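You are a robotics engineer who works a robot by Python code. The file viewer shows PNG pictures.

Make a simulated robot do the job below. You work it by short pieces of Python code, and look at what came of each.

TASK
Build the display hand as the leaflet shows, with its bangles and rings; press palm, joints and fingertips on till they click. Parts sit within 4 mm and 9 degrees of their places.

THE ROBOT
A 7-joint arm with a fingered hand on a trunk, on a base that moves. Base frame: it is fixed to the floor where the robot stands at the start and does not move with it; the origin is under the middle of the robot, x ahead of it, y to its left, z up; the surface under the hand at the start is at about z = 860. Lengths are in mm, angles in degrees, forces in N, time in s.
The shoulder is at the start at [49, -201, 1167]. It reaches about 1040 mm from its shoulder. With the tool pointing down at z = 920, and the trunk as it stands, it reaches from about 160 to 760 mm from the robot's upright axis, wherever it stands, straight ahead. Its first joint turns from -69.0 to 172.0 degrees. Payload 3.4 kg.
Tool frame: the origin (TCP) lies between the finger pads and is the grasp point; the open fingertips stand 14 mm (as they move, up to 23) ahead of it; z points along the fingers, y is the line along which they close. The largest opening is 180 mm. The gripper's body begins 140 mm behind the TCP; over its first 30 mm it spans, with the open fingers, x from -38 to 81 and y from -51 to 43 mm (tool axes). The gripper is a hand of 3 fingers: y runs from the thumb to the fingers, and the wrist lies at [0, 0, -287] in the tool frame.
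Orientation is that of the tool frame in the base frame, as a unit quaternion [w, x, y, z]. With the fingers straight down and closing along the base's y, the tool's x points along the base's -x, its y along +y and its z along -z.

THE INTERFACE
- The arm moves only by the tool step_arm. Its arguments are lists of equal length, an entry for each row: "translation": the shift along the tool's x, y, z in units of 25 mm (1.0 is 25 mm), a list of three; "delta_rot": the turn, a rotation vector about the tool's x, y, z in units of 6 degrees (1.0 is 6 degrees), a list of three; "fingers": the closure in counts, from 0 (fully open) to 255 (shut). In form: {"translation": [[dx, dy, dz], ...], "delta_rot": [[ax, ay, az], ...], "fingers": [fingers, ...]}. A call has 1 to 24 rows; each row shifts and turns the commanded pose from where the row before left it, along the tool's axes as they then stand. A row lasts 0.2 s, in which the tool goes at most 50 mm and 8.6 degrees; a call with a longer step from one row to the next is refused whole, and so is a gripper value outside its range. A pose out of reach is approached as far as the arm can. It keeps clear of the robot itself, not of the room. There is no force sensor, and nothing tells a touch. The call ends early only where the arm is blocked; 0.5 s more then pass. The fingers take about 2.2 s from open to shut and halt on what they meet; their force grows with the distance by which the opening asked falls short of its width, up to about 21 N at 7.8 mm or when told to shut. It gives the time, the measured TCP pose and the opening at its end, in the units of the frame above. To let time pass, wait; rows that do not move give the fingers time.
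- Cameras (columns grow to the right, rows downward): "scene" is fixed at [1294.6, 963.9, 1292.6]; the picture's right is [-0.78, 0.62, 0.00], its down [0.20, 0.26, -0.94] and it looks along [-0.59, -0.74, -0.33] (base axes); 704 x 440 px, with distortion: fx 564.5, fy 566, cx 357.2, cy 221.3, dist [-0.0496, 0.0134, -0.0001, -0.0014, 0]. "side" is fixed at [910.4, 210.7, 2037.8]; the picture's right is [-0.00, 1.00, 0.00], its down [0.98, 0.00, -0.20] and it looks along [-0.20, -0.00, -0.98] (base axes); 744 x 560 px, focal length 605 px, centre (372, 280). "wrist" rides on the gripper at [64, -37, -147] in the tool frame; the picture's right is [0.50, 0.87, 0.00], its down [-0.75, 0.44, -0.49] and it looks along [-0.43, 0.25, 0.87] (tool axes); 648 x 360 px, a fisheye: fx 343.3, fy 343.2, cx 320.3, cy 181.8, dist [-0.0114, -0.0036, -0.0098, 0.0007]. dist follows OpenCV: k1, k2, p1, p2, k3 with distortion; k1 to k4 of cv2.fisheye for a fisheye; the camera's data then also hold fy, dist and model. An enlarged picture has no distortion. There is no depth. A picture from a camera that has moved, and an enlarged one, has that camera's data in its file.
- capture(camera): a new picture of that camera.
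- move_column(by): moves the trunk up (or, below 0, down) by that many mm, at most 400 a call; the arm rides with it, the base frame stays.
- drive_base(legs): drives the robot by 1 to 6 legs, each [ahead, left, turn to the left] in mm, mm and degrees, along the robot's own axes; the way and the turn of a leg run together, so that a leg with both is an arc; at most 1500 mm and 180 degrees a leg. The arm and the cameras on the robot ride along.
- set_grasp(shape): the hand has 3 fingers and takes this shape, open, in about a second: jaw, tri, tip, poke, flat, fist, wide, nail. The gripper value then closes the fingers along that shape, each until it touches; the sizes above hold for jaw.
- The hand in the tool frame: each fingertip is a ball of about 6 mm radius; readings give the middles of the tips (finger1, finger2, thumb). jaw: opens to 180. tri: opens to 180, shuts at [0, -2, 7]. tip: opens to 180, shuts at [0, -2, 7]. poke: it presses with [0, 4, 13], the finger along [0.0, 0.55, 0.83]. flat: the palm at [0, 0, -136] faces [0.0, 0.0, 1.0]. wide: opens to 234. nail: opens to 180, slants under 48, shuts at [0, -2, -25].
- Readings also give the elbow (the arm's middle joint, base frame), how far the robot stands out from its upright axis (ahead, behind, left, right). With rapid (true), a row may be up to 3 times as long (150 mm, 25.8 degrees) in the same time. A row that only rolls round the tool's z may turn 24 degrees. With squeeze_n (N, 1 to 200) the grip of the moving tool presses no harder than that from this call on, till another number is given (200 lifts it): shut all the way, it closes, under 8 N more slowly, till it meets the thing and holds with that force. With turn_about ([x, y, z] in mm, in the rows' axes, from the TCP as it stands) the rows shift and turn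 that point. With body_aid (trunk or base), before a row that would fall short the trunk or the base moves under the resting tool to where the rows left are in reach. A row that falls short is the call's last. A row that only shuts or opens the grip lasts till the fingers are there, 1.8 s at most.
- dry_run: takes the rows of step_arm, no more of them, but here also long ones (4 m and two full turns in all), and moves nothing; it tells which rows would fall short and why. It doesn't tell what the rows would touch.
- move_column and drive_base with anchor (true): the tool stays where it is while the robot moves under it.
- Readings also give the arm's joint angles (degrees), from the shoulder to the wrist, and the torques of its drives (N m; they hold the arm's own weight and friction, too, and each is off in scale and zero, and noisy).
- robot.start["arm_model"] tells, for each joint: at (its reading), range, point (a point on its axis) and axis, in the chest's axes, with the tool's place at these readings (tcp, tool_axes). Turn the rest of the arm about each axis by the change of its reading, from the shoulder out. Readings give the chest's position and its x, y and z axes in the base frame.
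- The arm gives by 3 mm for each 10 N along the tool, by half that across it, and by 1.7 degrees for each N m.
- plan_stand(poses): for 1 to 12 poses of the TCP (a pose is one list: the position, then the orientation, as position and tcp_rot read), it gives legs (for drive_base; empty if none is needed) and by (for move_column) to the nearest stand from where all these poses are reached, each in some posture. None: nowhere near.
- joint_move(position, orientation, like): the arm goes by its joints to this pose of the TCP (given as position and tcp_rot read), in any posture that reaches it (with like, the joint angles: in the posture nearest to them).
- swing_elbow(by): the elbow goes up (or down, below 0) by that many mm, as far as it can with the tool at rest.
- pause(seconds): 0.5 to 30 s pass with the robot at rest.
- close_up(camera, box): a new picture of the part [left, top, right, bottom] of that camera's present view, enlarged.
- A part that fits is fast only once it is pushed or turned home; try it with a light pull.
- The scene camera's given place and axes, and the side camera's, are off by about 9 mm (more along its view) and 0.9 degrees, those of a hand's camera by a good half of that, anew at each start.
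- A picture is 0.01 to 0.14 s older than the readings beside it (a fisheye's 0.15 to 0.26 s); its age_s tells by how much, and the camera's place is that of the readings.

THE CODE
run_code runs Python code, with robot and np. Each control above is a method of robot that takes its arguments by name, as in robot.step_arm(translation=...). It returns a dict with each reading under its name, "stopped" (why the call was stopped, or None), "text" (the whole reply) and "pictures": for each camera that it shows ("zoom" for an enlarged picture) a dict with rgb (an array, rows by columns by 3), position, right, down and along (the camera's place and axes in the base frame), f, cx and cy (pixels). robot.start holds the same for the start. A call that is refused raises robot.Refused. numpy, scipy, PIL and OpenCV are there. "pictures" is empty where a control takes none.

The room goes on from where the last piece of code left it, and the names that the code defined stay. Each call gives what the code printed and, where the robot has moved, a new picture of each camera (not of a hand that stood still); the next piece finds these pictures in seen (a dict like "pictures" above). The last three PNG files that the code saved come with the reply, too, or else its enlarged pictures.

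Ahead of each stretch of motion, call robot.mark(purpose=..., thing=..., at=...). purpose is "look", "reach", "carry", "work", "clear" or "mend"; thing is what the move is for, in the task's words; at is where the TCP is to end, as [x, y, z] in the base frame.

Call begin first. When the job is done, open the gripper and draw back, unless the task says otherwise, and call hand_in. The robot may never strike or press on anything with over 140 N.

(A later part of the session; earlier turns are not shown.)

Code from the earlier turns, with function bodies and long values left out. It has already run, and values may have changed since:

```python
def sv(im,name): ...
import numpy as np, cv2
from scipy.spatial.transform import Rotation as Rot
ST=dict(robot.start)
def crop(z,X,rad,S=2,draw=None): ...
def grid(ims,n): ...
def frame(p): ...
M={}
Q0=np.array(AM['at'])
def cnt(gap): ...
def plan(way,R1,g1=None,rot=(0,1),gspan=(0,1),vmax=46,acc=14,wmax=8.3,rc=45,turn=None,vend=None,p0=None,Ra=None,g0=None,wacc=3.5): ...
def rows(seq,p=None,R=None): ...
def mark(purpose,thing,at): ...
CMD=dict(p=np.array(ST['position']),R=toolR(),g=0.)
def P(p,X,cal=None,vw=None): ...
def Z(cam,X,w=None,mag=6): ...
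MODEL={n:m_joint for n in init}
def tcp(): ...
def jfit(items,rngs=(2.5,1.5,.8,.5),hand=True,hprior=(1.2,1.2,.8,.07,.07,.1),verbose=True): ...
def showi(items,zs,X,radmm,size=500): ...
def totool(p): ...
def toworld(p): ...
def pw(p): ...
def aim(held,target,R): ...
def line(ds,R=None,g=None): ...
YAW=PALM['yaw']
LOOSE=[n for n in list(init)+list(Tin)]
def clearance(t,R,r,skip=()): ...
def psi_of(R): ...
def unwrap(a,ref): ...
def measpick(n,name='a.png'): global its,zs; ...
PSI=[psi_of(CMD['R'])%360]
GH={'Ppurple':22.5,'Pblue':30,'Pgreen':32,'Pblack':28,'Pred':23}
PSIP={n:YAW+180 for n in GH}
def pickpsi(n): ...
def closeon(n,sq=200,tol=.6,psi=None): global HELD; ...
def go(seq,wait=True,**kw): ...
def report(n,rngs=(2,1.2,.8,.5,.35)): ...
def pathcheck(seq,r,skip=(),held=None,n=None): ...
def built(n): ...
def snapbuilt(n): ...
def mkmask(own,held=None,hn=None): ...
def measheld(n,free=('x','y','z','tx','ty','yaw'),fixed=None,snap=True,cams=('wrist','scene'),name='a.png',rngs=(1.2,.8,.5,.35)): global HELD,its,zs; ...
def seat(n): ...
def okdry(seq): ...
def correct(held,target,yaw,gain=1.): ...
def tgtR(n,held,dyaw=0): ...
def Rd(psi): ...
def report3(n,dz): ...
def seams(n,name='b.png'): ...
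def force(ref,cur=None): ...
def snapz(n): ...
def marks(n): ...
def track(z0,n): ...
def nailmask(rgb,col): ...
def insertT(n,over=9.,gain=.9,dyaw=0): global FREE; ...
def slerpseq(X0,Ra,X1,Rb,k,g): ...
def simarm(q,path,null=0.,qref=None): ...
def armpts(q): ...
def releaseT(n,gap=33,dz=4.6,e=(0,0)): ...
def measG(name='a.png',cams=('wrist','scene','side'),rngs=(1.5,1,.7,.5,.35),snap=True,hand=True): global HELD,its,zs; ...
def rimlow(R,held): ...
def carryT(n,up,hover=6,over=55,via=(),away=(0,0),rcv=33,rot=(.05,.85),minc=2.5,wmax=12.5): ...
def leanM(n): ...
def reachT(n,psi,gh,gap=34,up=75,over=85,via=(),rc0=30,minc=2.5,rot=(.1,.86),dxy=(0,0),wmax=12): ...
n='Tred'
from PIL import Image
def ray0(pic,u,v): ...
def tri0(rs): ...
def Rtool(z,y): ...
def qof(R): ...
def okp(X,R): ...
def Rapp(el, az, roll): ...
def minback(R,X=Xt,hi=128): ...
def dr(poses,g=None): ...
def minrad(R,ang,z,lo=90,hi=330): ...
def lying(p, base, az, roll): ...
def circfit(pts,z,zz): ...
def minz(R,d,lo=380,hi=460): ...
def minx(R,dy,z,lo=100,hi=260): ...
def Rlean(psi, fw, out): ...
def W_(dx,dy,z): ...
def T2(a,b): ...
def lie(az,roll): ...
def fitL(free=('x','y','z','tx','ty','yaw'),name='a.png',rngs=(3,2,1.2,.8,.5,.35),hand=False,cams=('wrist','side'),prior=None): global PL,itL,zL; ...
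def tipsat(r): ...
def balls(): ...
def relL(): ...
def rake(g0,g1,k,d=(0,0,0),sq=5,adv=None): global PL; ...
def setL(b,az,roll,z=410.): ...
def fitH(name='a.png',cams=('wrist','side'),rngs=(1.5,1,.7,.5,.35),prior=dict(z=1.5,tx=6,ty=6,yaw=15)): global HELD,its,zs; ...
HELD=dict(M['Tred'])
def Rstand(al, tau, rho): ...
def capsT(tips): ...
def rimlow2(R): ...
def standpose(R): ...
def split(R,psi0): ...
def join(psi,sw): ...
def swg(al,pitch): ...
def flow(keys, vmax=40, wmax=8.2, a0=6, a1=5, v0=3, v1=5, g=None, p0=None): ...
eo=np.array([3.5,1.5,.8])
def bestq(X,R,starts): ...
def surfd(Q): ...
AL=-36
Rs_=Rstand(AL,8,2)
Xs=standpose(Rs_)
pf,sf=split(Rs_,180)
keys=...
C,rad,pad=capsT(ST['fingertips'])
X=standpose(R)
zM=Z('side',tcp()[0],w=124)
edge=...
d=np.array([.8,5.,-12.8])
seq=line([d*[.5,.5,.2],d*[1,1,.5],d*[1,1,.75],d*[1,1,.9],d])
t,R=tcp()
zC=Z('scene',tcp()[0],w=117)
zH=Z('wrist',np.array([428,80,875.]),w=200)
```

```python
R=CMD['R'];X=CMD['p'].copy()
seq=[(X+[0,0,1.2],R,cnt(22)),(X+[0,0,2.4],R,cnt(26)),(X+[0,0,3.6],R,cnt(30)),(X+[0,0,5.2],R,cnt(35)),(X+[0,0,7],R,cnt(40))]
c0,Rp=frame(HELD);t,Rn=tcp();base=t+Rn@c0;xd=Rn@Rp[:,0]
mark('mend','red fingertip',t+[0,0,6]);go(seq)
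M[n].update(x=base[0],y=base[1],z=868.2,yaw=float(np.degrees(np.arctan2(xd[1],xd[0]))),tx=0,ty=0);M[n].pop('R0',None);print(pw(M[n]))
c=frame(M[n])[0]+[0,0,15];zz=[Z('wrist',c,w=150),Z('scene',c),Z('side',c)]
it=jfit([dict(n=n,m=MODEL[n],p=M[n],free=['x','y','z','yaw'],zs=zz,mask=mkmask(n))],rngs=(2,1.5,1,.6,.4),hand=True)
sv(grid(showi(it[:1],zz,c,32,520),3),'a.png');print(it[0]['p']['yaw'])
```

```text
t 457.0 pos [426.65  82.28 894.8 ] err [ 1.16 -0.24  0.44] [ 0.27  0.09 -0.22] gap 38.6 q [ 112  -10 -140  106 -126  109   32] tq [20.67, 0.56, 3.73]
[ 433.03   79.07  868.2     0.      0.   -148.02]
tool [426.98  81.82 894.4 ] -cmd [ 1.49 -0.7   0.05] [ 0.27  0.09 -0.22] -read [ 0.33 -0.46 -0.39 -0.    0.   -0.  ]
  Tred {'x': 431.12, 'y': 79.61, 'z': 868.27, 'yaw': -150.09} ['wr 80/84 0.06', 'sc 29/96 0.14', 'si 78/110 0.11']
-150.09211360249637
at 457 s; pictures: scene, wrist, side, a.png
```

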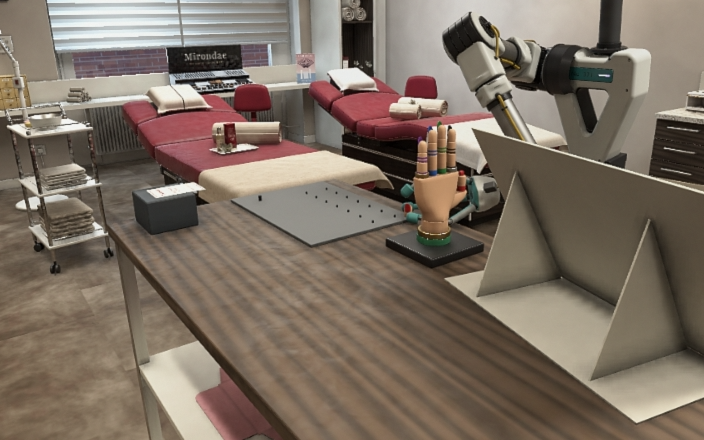

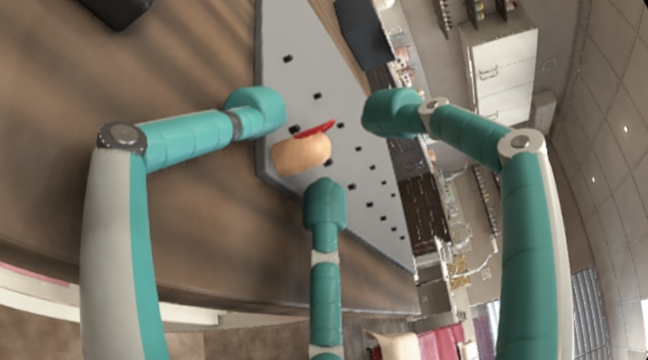

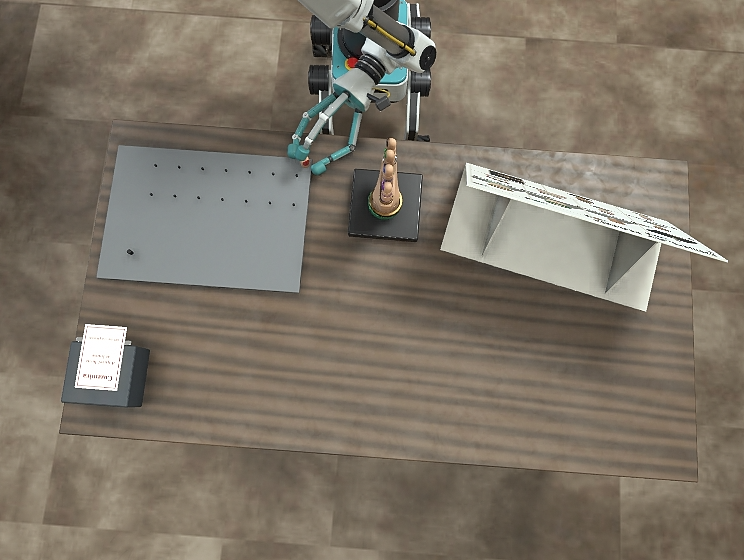

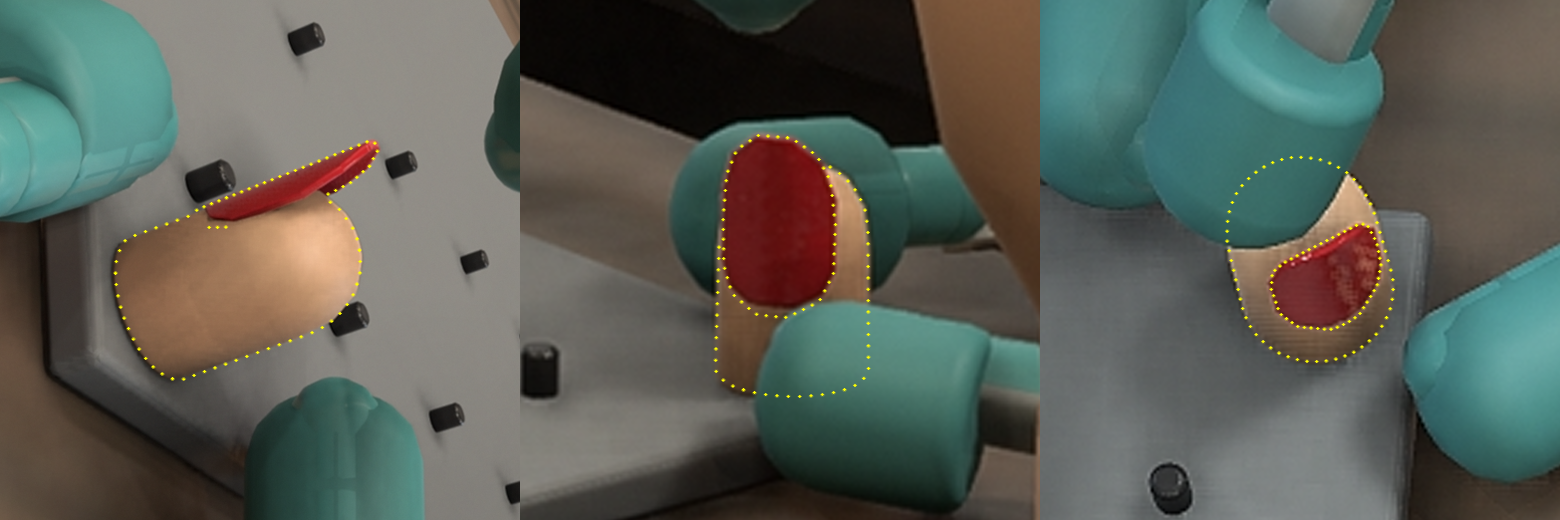

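```python
M[n].update({k:it[0]['p'][k] for k in ('x','y','yaw')});LOOSE[:]=[n];PSIP[n]=26;GH[n]=10.
psi=unwrap(pickpsi(n),160);print(psi)
eo=np.array([2.8,.3,.9]);p=M[n];X=np.array([p['x'],p['y'],p['z']+GH[n]+7])-eo
ps,sw=split(CMD['R'],PSI[0])
keys=[(CMD['p']+[-1,1,28],ps,sw*.97),(X+[-4,3,68],ps-10,sw*.62,cnt(36)),(X+[0,0,66],psi+2,sw*.1,cnt(32)),(X+[0,0,38],psi,(0,0),cnt(31)),(X,psi,(0,0),cnt(31))]
seq=flow(keys,vmax=40,a0=7,a1=4);rw=rows(seq);print(len(seq),np.linalg.norm(rw['delta_rot'],axis=1).max()*6);okdry(seq)
a,b=pathcheck([(s[0]+eo,s[1],s[2]) for s in seq],None)
cp_=np.array(ST['chest position']);cR=np.array(ST['chest axes']).T;q=np.array(ST['joint angles'],float)
Q=simarm(q,seq,null=.02,qref=np.array(Q0));print(np.round(Q[[len(Q)//2,-1]]))
Xp=seat(n)+[0,0,17];path=[(X+(Xp-X)*f,Rd(psi+(26-psi)*f),0) for f in np.linspace(0,1,12)];print(np.round(simarm(Q[-1],path,null=.02,qref=np.array(Q0))[[5,-1]]))
print(robot.dry_run(**rows([seq[len(seq)//3],seq[2*len(seq)//3],seq[-1]]+[(pp[0]+[0,0,40],pp[1],255.) for pp in path[2::3]]+[(Xp-[0,0,10],Rd(26),255.)]))['text'])
```

```text
150.0690112440151
19 8.17556640406078
path clearance {'Tred': (5.9, 6.5)} (99, None)
[[ 119.   31. -110.  102.  -98.   86.   -0.]
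 [  97.   37.  -91.   84.  -89.   90.  -14.]]
[[101.  26. -89.  77. -86.  95.  46.]
 [108.  12. -90.  62. -80.  98. 115.]]
every row is in reach
fingertips at the last pose, as now bent (base frame): [[427.0, 250.0, 1002.0], [469.0, 271.0, 1001.0], [466.0, 225.0, 1001.0]]
at 457 s; pictures: scene, wrist, side
```

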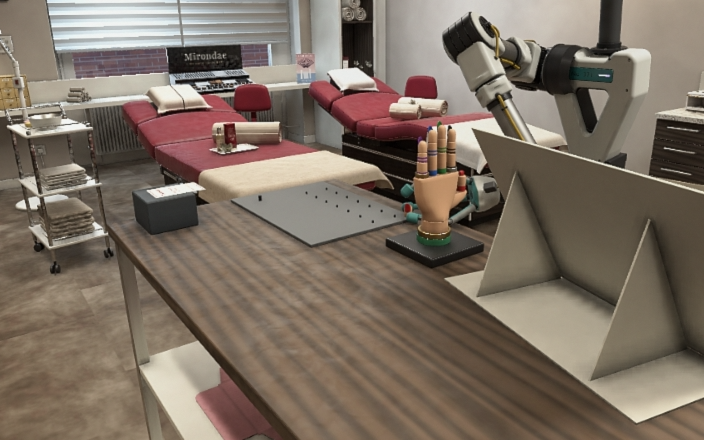

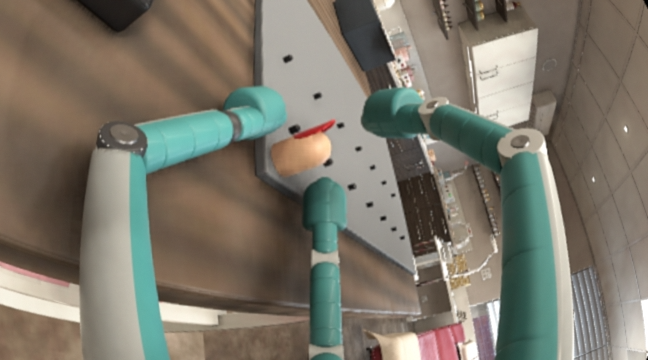

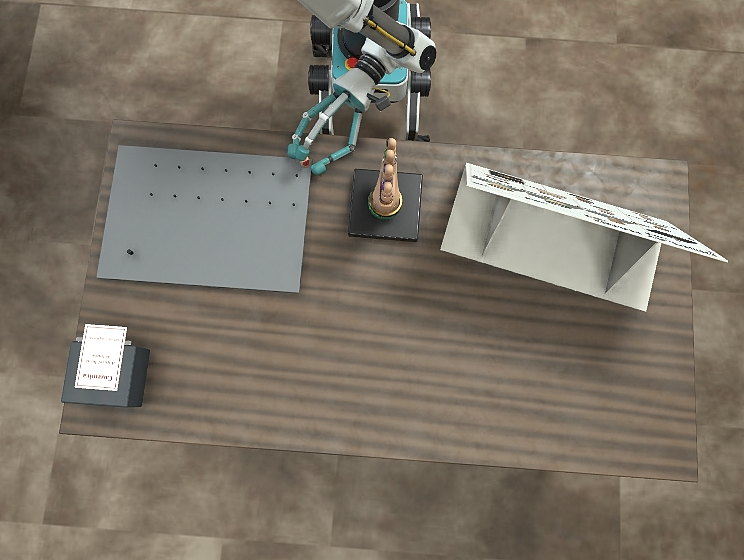

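```python
mark('reach','red fingertip',X+eo);go(seq);PSI[0]=psi
measpick(n)
r=robot.dry_run(**rows(line([[0,0,0]])));F=np.array(r['fingertips at the last pose, as now bent (base frame)']);print('planner cmd - my cmd',(F-np.array(ST['fingertips'])@CMD['R'].T).mean(0)-CMD['p'])
```

```text
t 461.6 pos [430.59  79.53 884.45] err [2.27 0.22 0.15] [ 0.38  0.08 -0.32] gap 30.0 q [ 112   34 -115   84  -75   76  -15] tq [24.67, -2.46, 8.42]
snap [ 0.  -0.3  0. ]
tool [430.51  79.09 884.16] -cmd [ 2.19 -0.22 -0.14] [ 0.38  0.08 -0.32] -read [-0.09 -0.44 -0.29  0.    0.    0.  ]
  Tred {} ['wr 98/102 0.09']
  Tred {'yaw': -150.44} ['wr 98/102 0.09']
part in tool [ 0.33 -0.68 15.96] tips [[19.3, 10.4, 6.5], [-19.1, 10.7, 7.5], [-0.2, -21.7, 7.5]]
planner cmd - my cmd [ 2.58 -0.48  1.2 ]
at 462 s; pictures: scene, wrist, side, a.png
```

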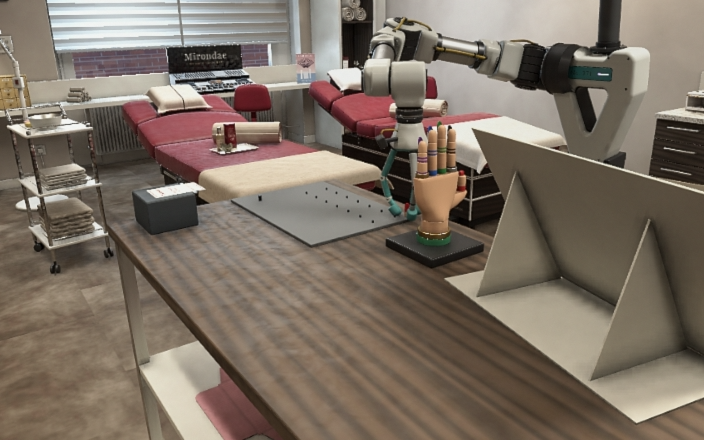

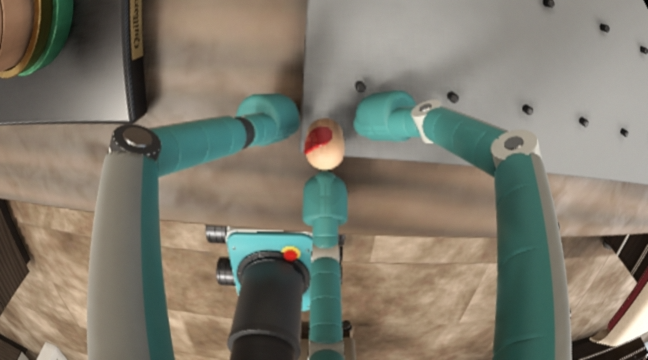

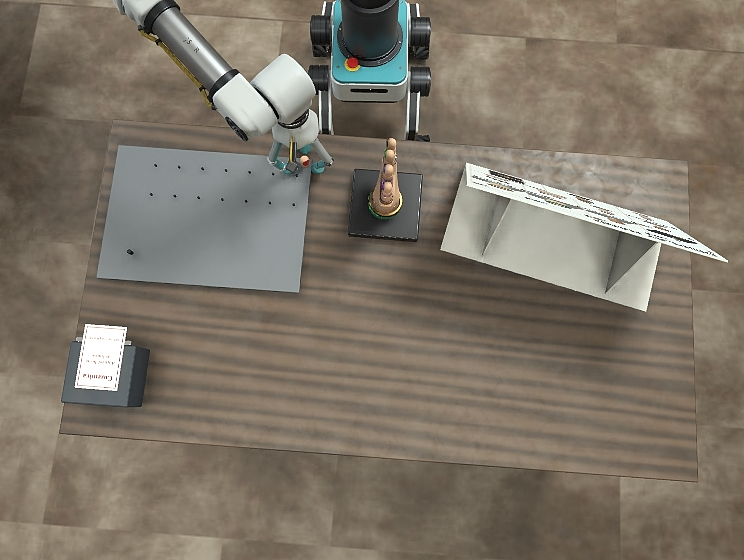

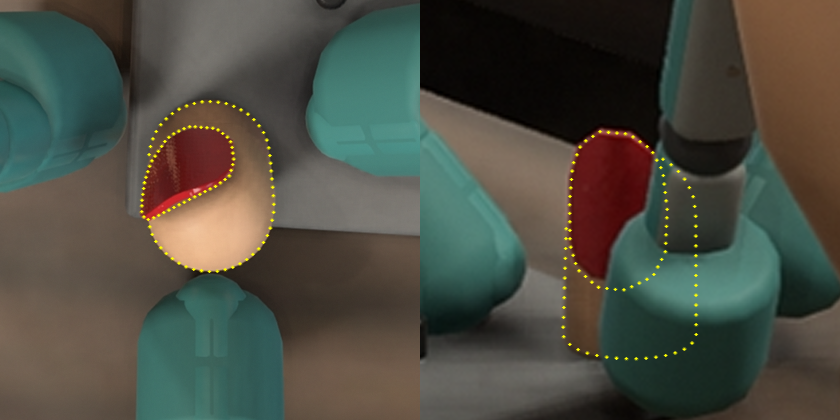

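```python
CMD['p']=CMD['p']+[2.5,-.4,.4];GH[n]=9.5
closeon(n,sq=7)
measheld(n,rngs=(1.6,1.2,.8,.5,.35));H0=dict(HELD)
mark('carry','red fingertip',tcp()[0]+[0,0,10]);go(line([[0,0,2],[0,0,6],[0,0,9],[0,0,10]]))
measheld(n,rngs=(1.6,1.2,.8,.5,.35));print(ST['fingertips'])
```

```text
shift [0.52 0.45 0.  ]
t 463.4 pos [430.64  79.49 884.45] err [-0.69  0.13 -0.25] [ 0.39  0.08 -0.33] gap 21.2 q [ 112   34 -115   84  -75   76  -15] tq [24.62, -3.1, 8.34]
[[12.0, 7.0, 5.7], [-11.3, 7.7, 5.4], [-0.1, -13.1, 5.8]]
snapheld [ 0.39  0.23 -0.  ]
tool-cmd [-0.76 -0.21 -0.23] tool-read [-0.07 -0.34  0.02] in hand [ 0.38  0.16 15.12 -1.04 -2.02 -0.49] -0.14 
held [ 430.8    78.92  869.34   -0.09    2.27 -150.93]
t 465.3 pos [431.38  79.6  895.61] err [0.04 0.25 0.91] [ 0.35  0.01 -0.19] gap 21.2 q [ 113   34 -114   84  -74   77  -15] tq [24.51, -3.01, 8.27]
snapheld [ 0.24 -0.03 -0.  ]
tool-cmd [-0.13  0.77  0.89] tool-read [-0.17  0.53 -0.02] in hand [ 0.33  0.27 14.95 -1.19 -2.88  0.15] -0.25 
held [ 431.35   79.82  880.63   -0.43    3.02 -150.15]
[[12.0, 7.0, 5.7], [-11.3, 7.7, 5.4], [-0.1, -13.1, 5.8]]
at 465 s; pictures: scene, wrist, side, a.png
```

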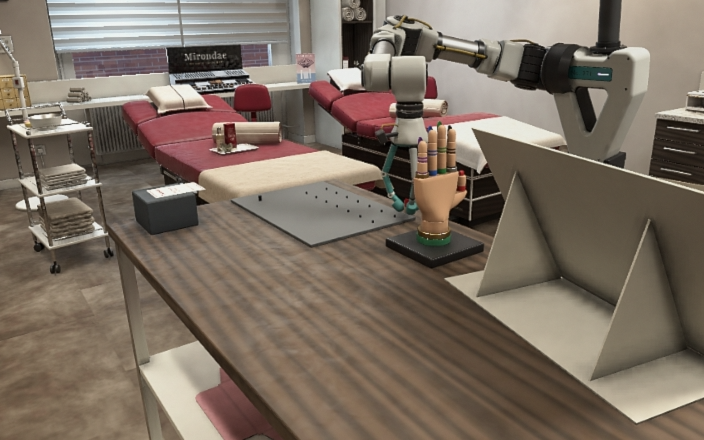

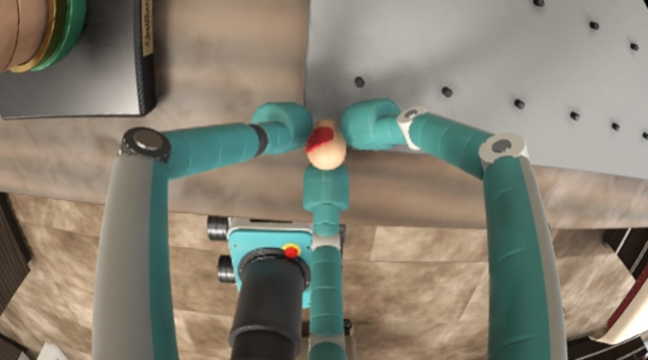

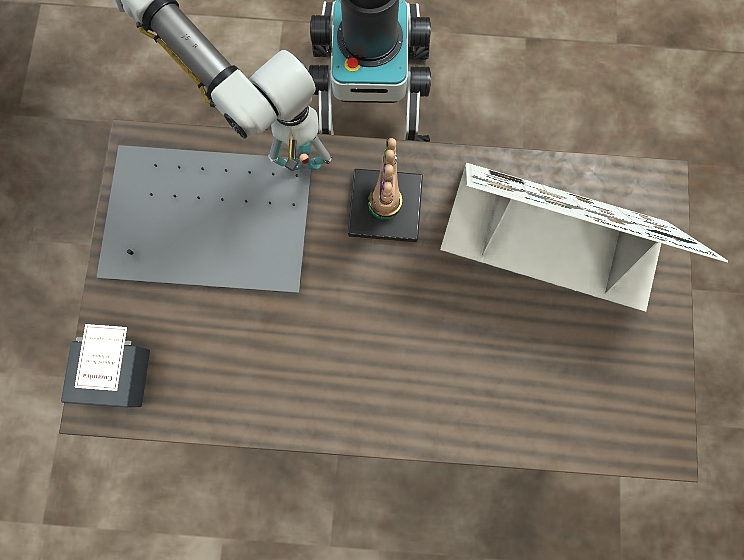

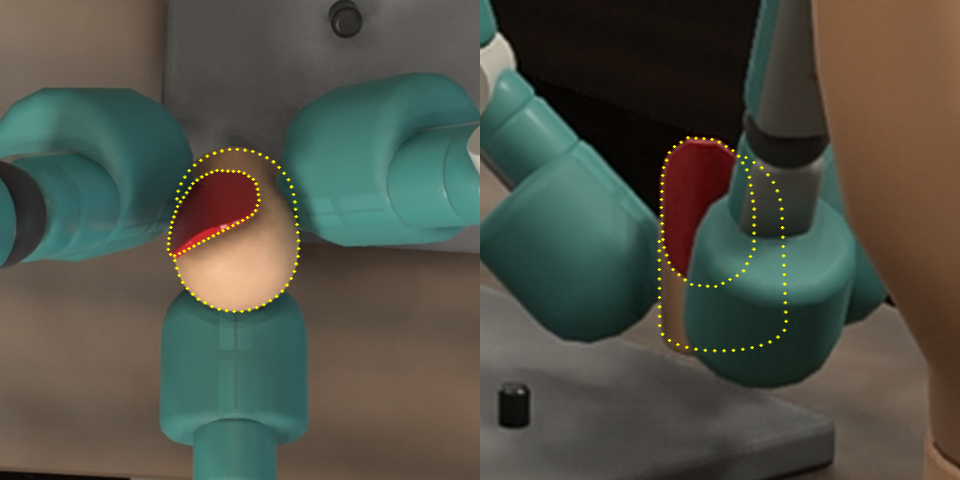

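```python
R=tgtR(n,HELD);X=aim(HELD,seat(n)+[-1.,0,15],R);pf,sf=split(R,26);print(X,pf,sf)
keys=[(CMD['p']+[0,2,45],PSI[0]-8,(0,0)),(np.array([425,150,1020.]),pf+45,sf*.5),(np.array([418,222,1064.]),pf+3,sf),(X+[-8,-1,30],pf,sf),(X+[0,0,14],pf,sf),(X,pf,sf)]
seq=flow(keys,vmax=36,a0=7,a1=3.5);rw=rows(seq);print(len(seq),np.linalg.norm(rw['delta_rot'],axis=1).max()*6,[np.round(s[0]).tolist() for s in seq[-9:]])
a,b=pathcheck(seq,HELD['r0']+4.5,[n],HELD,n);assert min([v[0] for v in a.values()]+[b[0]])>2.5;okdry(seq)
mark('carry','red fingertip',X);go(seq);PSI[0]=pf
assert ST['finger_gap']>15
w=report(n)
```

```text
[ 451.03  250.45 1030.23] 25.87330089559282 [-2.94  1.04]
24 8.09571942328347 [[420.0, 188.0, 1053.0], [419.0, 200.0, 1060.0], [418.0, 217.0, 1064.0], [426.0, 236.0, 1063.0], [439.0, 248.0, 1061.0], [449.0, 250.0, 1053.0], [451.0, 250.0, 1042.0], [451.0, 250.0, 1034.0], [451.0, 250.0, 1030.0]]
path clearance {'Pblack': (10.5, 6.1), 'Mblack': (11.8, 8.8), 'Rsilver': (7.7, 3.0), 'Pred': (10.0, 8.8)} (7.0, 'Pred')
t 471.1 pos [ 451.    250.31 1030.36] err [-0.03 -0.14  0.13] [ 0.35 -0.07 -0.29] gap 19.9 q [ 126    6 -123   62  -51   85  108] tq [25.67, 1.11, 5.78]
snap [-1.75  0.    0.  ]
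snapheld [ 0.74 -1.02  0.06]
tool-cmd [-1.57 -0.04  0.01] tool-read [-1.54  0.09 -0.12] in hand [ 0.16 -1.03 14.08 -4.08 -5.79  0.39] -0.1 
held [ 449.53  248.78 1016.21    3.07   -3.19   85.85]
off [-1.82 -1.   15.91] yaw 0.01 [[12.4, 6.4, 6.0], [-10.1, 5.6, 5.7], [0.7, -12.6, 6.2]]
at 471 s; pictures: scene, wrist, side, a.png
```

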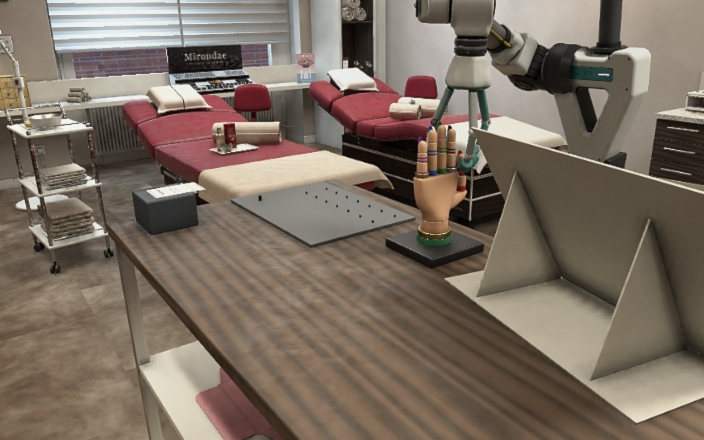

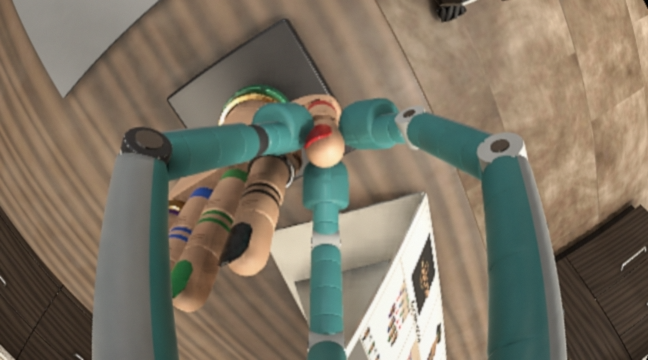

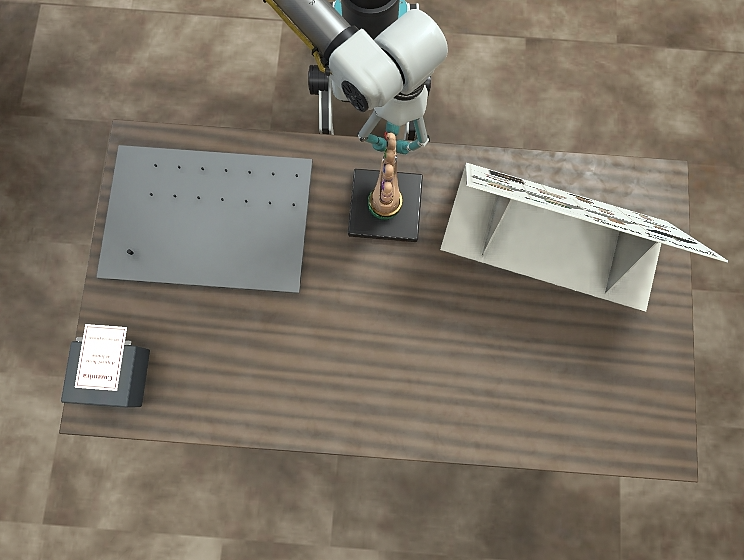

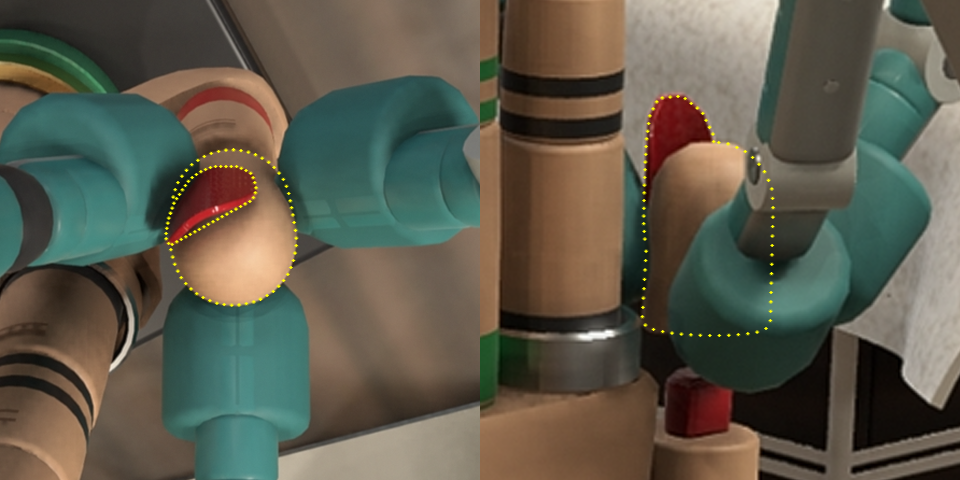

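```python
Hs=dict(HELD);print({k:v for k,v in HELD.items() if k in('x','y','z','tx','ty','yaw','ws','R0')})
w=report(n,rngs=(2.5,1.8,1.2,.8,.5,.35))
c=frame(w)[0]+[0,0,10];zz=[Z('wrist',c,w=150),Z('scene',c),Z('side',c)]
print([z['rgb'].shape for z in zz])
ims=[]
for z in zz:
    u=P(z,c[None])[0] if P(z,c[None]).ndim>1 else P(z,c);print(u)
    h=200 if z['cam']=='wrist' else 110;im=Image.fromarray(z['rgb']).crop((int(u[0]-h),int(u[1]-h),int(u[0]+h),int(u[1]+h))).resize((600,600),Image.LANCZOS);ims.append(np.array(im))
Image.fromarray(np.hstack(ims)).save('b.png')
```

```text
{'x': 0.1556988770494303, 'y': -1.0346620427338595, 'z': 14.082143221295254, 'yaw': 0.39460414107663055, 'tx': -4.081176448742433, 'ty': -5.790123731851394, 'R0': array([[-0.5 ,  0.86, -0.  ],
       [ 0.86,  0.5 , -0.01],
       [-0.  , -0.01, -1.  ]]), 'ws': -0.10445504015262586}
snap [-0.25 -0.12  0.  ]
snapheld [-0.04  0.14 -0.01]
tool-cmd [-1.56 -0.03 -0.02] tool-read [-1.53  0.1  -0.14] in hand [ 0.13 -1.05 14.03 -4.22 -5.85  0.43] -0.06 
held [ 449.57  248.79 1016.24    3.12   -3.33   85.89]
off [-1.77 -0.99 15.94] yaw 0.05 [[12.4, 6.4, 6.0], [-10.1, 5.6, 5.7], [0.7, -12.6, 6.2]]
[(648, 648, 3), (442, 704, 3), (560, 744, 3)]
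[323.81 336.11]
[347.91 222.21]
[370.78 281.01]
at 471 s; pictures: a.png, b.png
```

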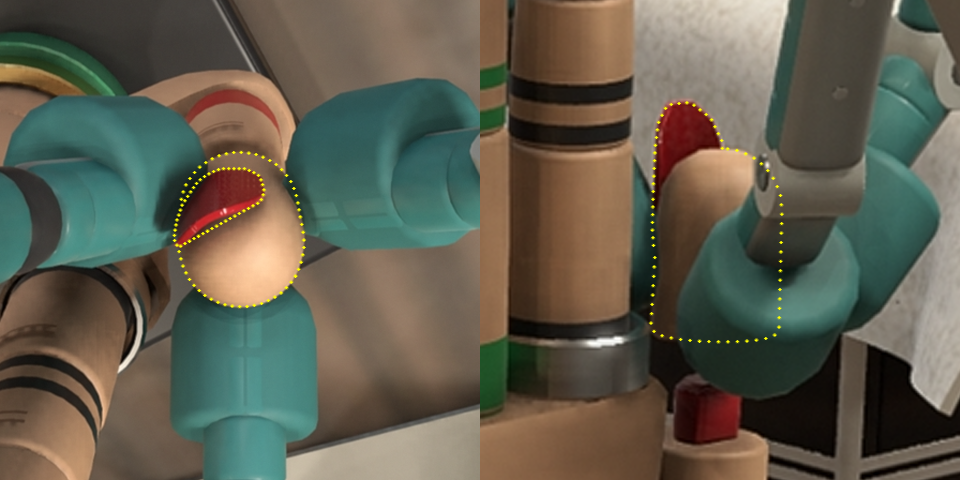

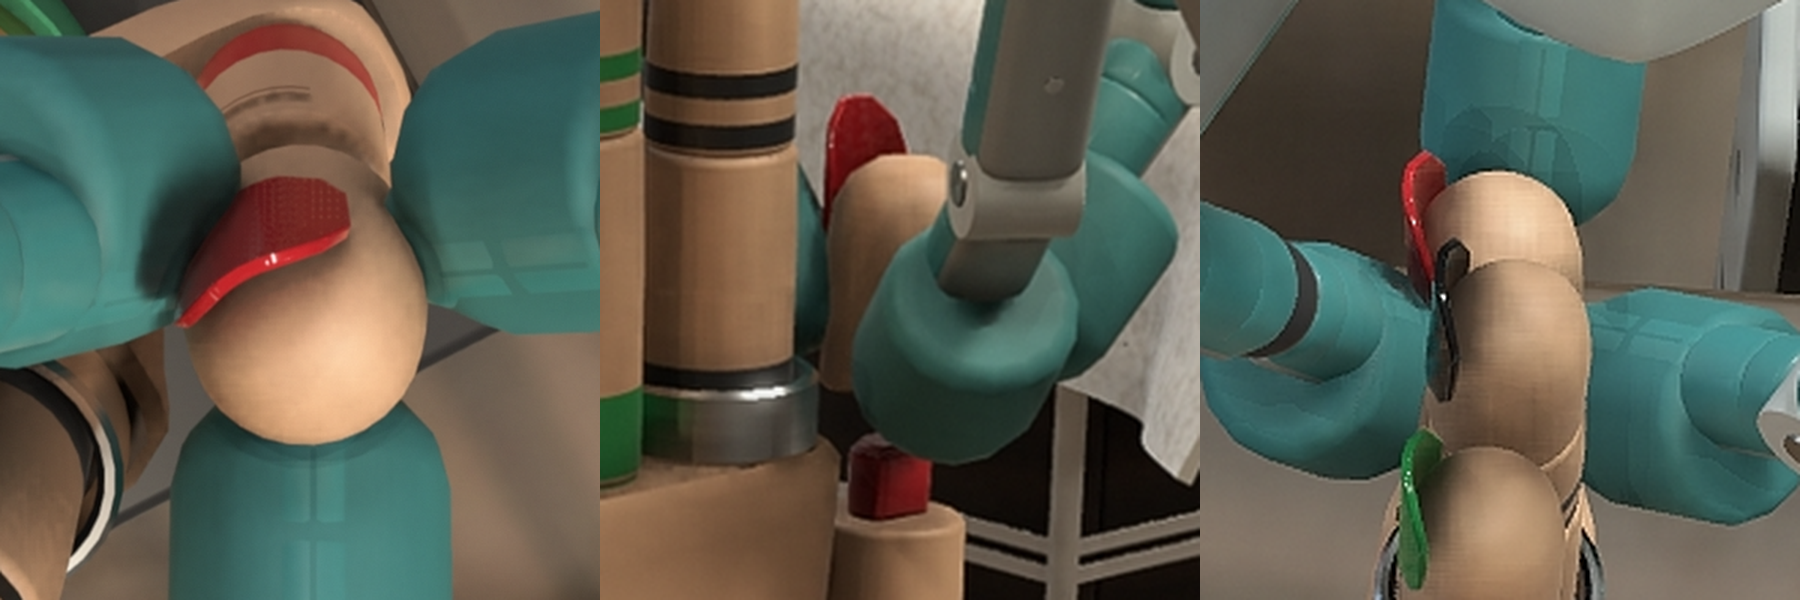

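```python
FREEQ=list(ST['joint torques']);FREE=tcp()[0][2]-CMD['p'][2]
w=toworld(HELD);e=seat(n)-frame(w)[0];X,R=correct(HELD,seat(n)+[0,0,9+2.2],YAW);X=X-.1*np.array([e[0],e[1],0]);g=CMD['g']
off=tcp()[0]-CMD['p']
for dz in (0,-11.2,-14): print(dz,clearance(X+off+[0,0,dz],R,13.,[n]))
seq=plan([X],R,acc=3.5);seq.append((X-[0,0,.8],R,g));seq+=[(X-[0,0,z],R,g) for z in (2.2,4.2,6.,7.)];okdry(seq);print(len(seq),split(R,26))
mark('work','red fingertip',X-[0,0,7]);go(seq);PSI[0]=unwrap(psi_of(R),PSI[0])
w=report3(n,0);print('force',force(FREEQ),'gives',round(tcp()[0][2]-CMD['p'][2]-FREE,2))
```

```text
0 {'Pblack': (8.2, 4.6), 'Pred': (5.9, 5.8), 'Rsilver': (6.2, 1.5), 'Mblack': (10.9, 17.9)}
-11.2 {'Pblack': (8.2, 4.6), 'Pred': (0.8, 0.4), 'Rsilver': (5.2, 1.5)}
-14 {'Pblack': (8.2, 4.7), 'Pred': (-1.0, -0.8), 'Rsilver': (5.1, 1.5)}
8 (np.float64(25.87969533024102), array([-6.05,  4.37]))
t 473.8 pos [ 454.14  251.57 1020.74] err [ 0.71 -0.53  2.38] [ 0.27  0.14 -0.24] gap 19.3 q [ 123    2 -124   54  -50   90  105] tq [25.01, 0.81, 4.69]
snap [-2.45  0.96  0.  ]
tool-cmd [-1.73  0.63  2.01] tool-read [-2.43  1.16 -0.37] in hand [ 0.12 -1.54 13.41 -1.73 -5.79  0.94] -0.12 
held [ 451.21  249.96 1007.17    0.05    2.7    86.31]
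off [-0.13  0.18  6.87] yaw 0.48 [-0.42  0.73] [[11.1, 6.5, 5.0], [-9.8, 5.0, 6.1], [0.7, -12.6, 6.2]]
force [-0.5 -0.7 -1.6] gives 2.02
at 474 s; pictures: scene, wrist, side, a.png
```

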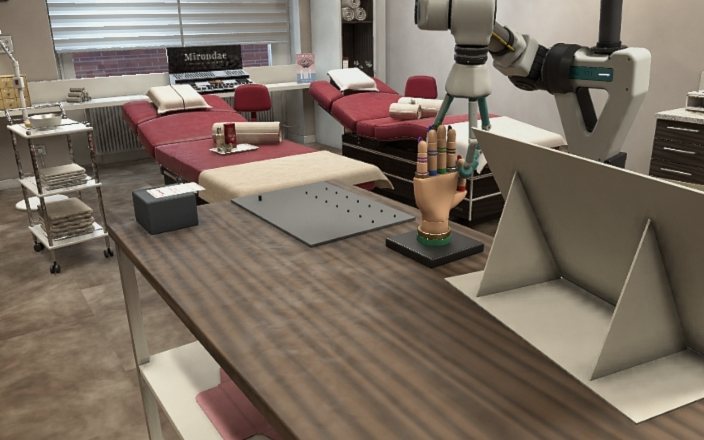

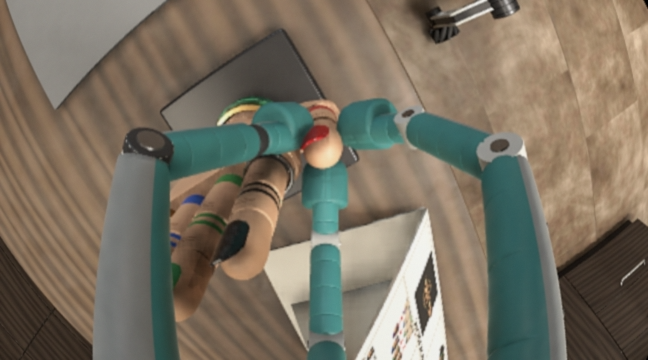

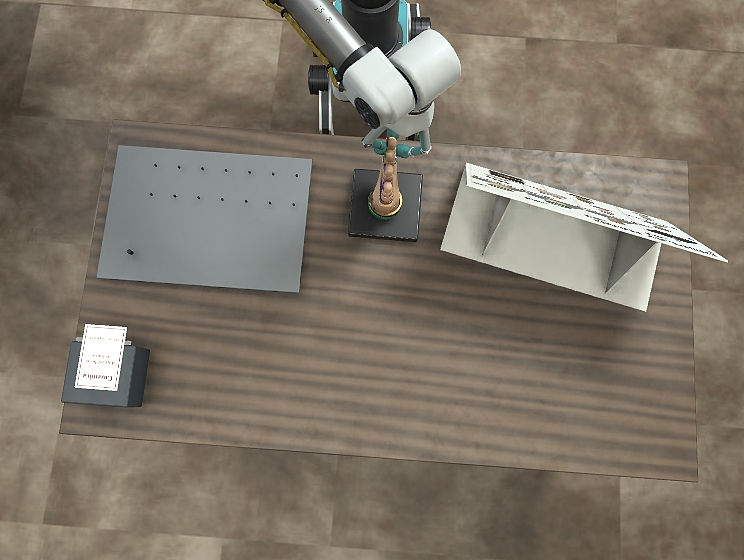

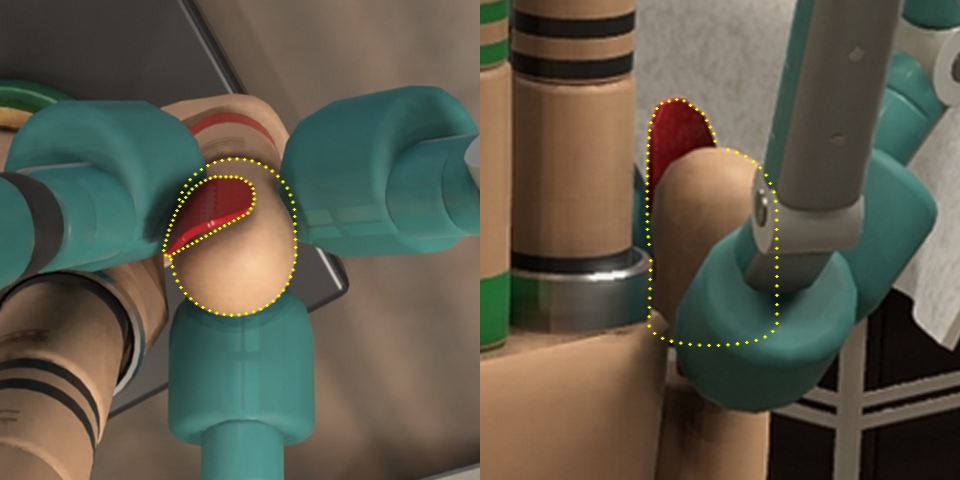

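```python
w=toworld(HELD);X,R=correct(HELD,seat(n)+[0,0,6.87],YAW);X[2]=CMD['p'][2];print(X-CMD['p'],split(R,26));g=CMD['g']
Rh=Rot.from_rotvec(.5*Rot.from_matrix(R@CMD['R'].T).as_rotvec()).as_matrix()@CMD['R']
seq=[((X+CMD['p'])/2,Rh,g),(X-[0,0,.7],R,g),(X-[0,0,2.2],R,g),(X-[0,0,3.5],R,g),(X-[0,0,4],R,g)]
mark('work','red fingertip',X-[0,0,4]);go(seq);PSI[0]=unwrap(psi_of(R),PSI[0])
w=report3(n,0);print('force',force(FREEQ),'gives',round(tcp()[0][2]-CMD['p'][2]-FREE,2));seams(n)
```

```text
[-0.47 -0.16  0.  ] (np.float64(25.259367463052058), array([-6.08,  1.73]))
t 475.9 pos [ 453.27  253.23 1018.02] err [0.3  1.29 3.65] [ 0.3   0.13 -0.2 ] gap 20.7 q [ 124    3 -124   58  -51   87  108] tq [22.91, 0.77, 3.98]
snap [-1.74 -0.84  0.  ]
tool-cmd [-1.29  0.64  3.32] tool-read [-1.6  -0.66 -0.33] in hand [ 0.33 -1.53 12.39 -1.86 -3.81  2.98] -0.22 
held [ 451.61  249.82 1005.51   -1.93    0.05   87.89]
off [0.27 0.04 5.2 ] yaw 2.05 [-0.37  0.82] [[11.1, 6.5, 5.0], [-9.1, 5.1, 5.4], [-0.3, -13.1, 4.9]]
force [-0.2 -0.9 -5.1] gives 3.34
at 476 s; pictures: scene, wrist, side, a.png, b.png
```

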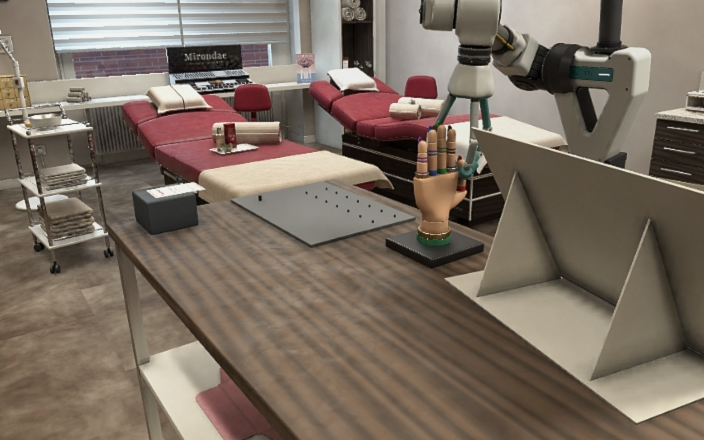

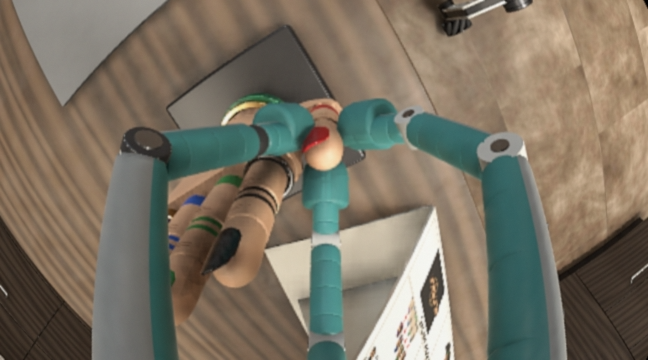

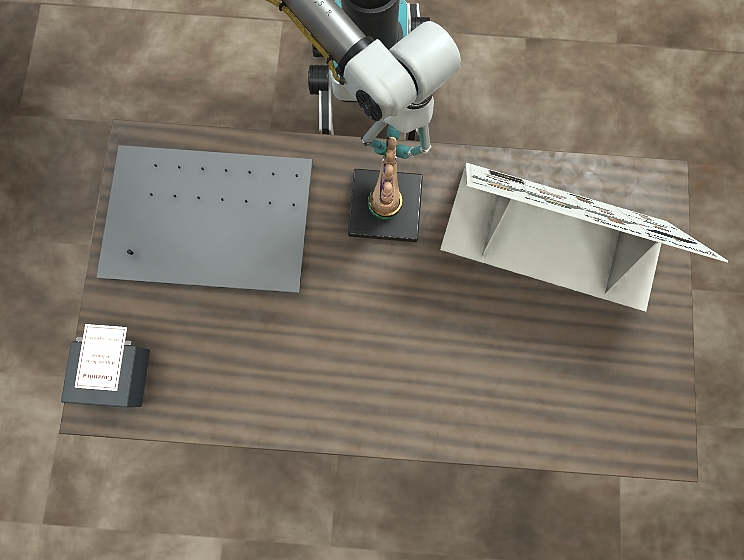

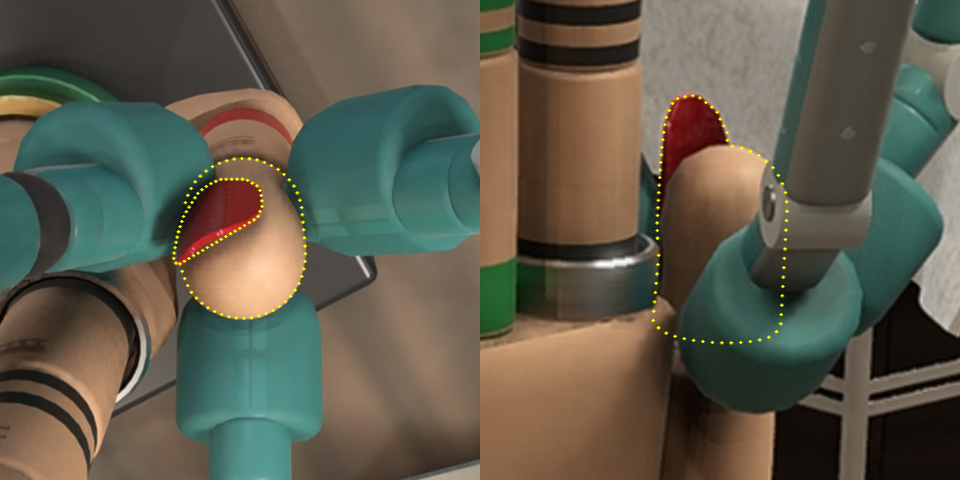

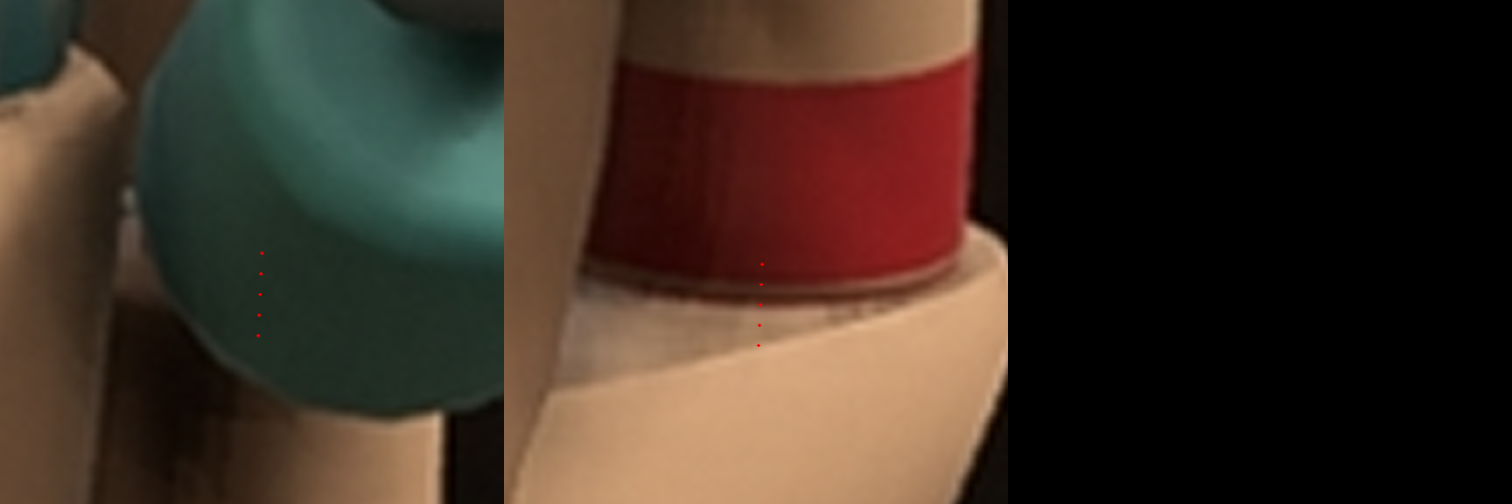

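```python
w=toworld(HELD);Wp=dict(w);Wp.pop('ws',None);X0=CMD['p'].copy();R0_=CMD['R'];g=CMD['g']
X1=np.array([w['x']+1.5,w['y']-.1,w['z']+18.3]);R1=Rd(26)
sl=lambda f:Rot.from_rotvec(f*Rot.from_matrix(R1@R0_.T).as_rotvec()).as_matrix()@R0_
seq=[(X0+[0,0,2.6],R0_,g),(X0+[0,0,3],R0_,cnt(24)),(X0+[0,0,3.3],R0_,cnt(28)),((X0+[0,0,3.3])*.5+X1*.5,sl(.5),cnt(28)),(X1,R1,cnt(28))]
pathcheck([(s[0]+[-1.5,0,.5],s[1],s[2]) for s in seq[2:]],None,[n]);okdry(seq)
mark('work','red fingertip',X1+[-1.5,0,0]);go(seq);PSI[0]=26
snapbuilt(n);c=frame(Wp)[0]+[0,0,14];zz=[Z('wrist',c,w=170),Z('scene',c)]
it=jfit([dict(n=n,m=MODEL[n],p=Wp,free=['x','y','z','tx','ty','yaw'],zs=zz,mask=mkmask(n),prior=dict(tx=3,ty=3))]+built(n)(zz),rngs=(2,1.5,1,.6,.4),hand=True,hprior=(3,3,.4,.05,.05,.1))
Wp=it[0]['p'];sv(grid(showi(it,zz,c,36,520),2),'a.png');print('off',frame(Wp)[0]-seat(n),pw(Wp),'in tool',pw(totool(Wp)),ST['fingertips'])
```

```text
path clearance {'Pblack': (8.6, 4.6), 'Pred': (1.4, 1.8), 'Rsilver': (5.6, 1.4)} (99, None)
t 478.2 pos [ 453.49  249.07 1025.87] err [ 0.38 -0.65  2.07] [0.21 0.1  0.15] gap 29.4 q [ 126    8 -122   64  -52   82  108] tq [25.13, 0.09, 6.03]
snap [-1.52 -0.21  0.  ]
tool [ 452.28  249.41 1025.02] -cmd [-0.83 -0.31  1.21] [0.26 0.1  0.08] -read [-1.2   0.33 -0.85  0.06 -0.01 -0.07]
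  Tred {'x': 451.64, 'y': 249.4, 'z': 1005.39, 'tx': -2.01, 'ty': 0.43, 'yaw': 87.4} ['wr 95/102 0.08', 'sc 27/75 0.08']
  Ppurple {} ['wr 8/104 0.16']
  Pblue {} ['wr 28/104 0.10']
  Pgreen {} ['wr 31/123 0.09']
  Pblack {} ['wr 33/123 0.08']
  Pred {} ['wr 47/120 0.14']
  Mblack {} ['wr 69/139 0.08']
  Mgreen {} ['wr 51/120 0.11']
  Mblue {} ['wr 27/120 0.15']
  Mpurple {} ['wr 1/120 0.29']
  Tblue {} ['wr 0/95 -1.00']
  Tpurple {} ['wr 0/95 -1.00']
  Tgreen {} ['wr 41/96 0.15']
  Tblack {} ['wr 39/95 0.19']
off [ 0.29 -0.39  5.09] [ 451.64  249.4  1005.39   -2.01    0.43   87.4 ] in tool [ 0.6   0.18 19.63  0.    0.    0.  ] [[16.0, 8.8, 7.2], [-16.5, 9.7, 6.9], [-0.1, -19.4, 6.8]]
at 478 s; pictures: scene, wrist, side, a.png
```

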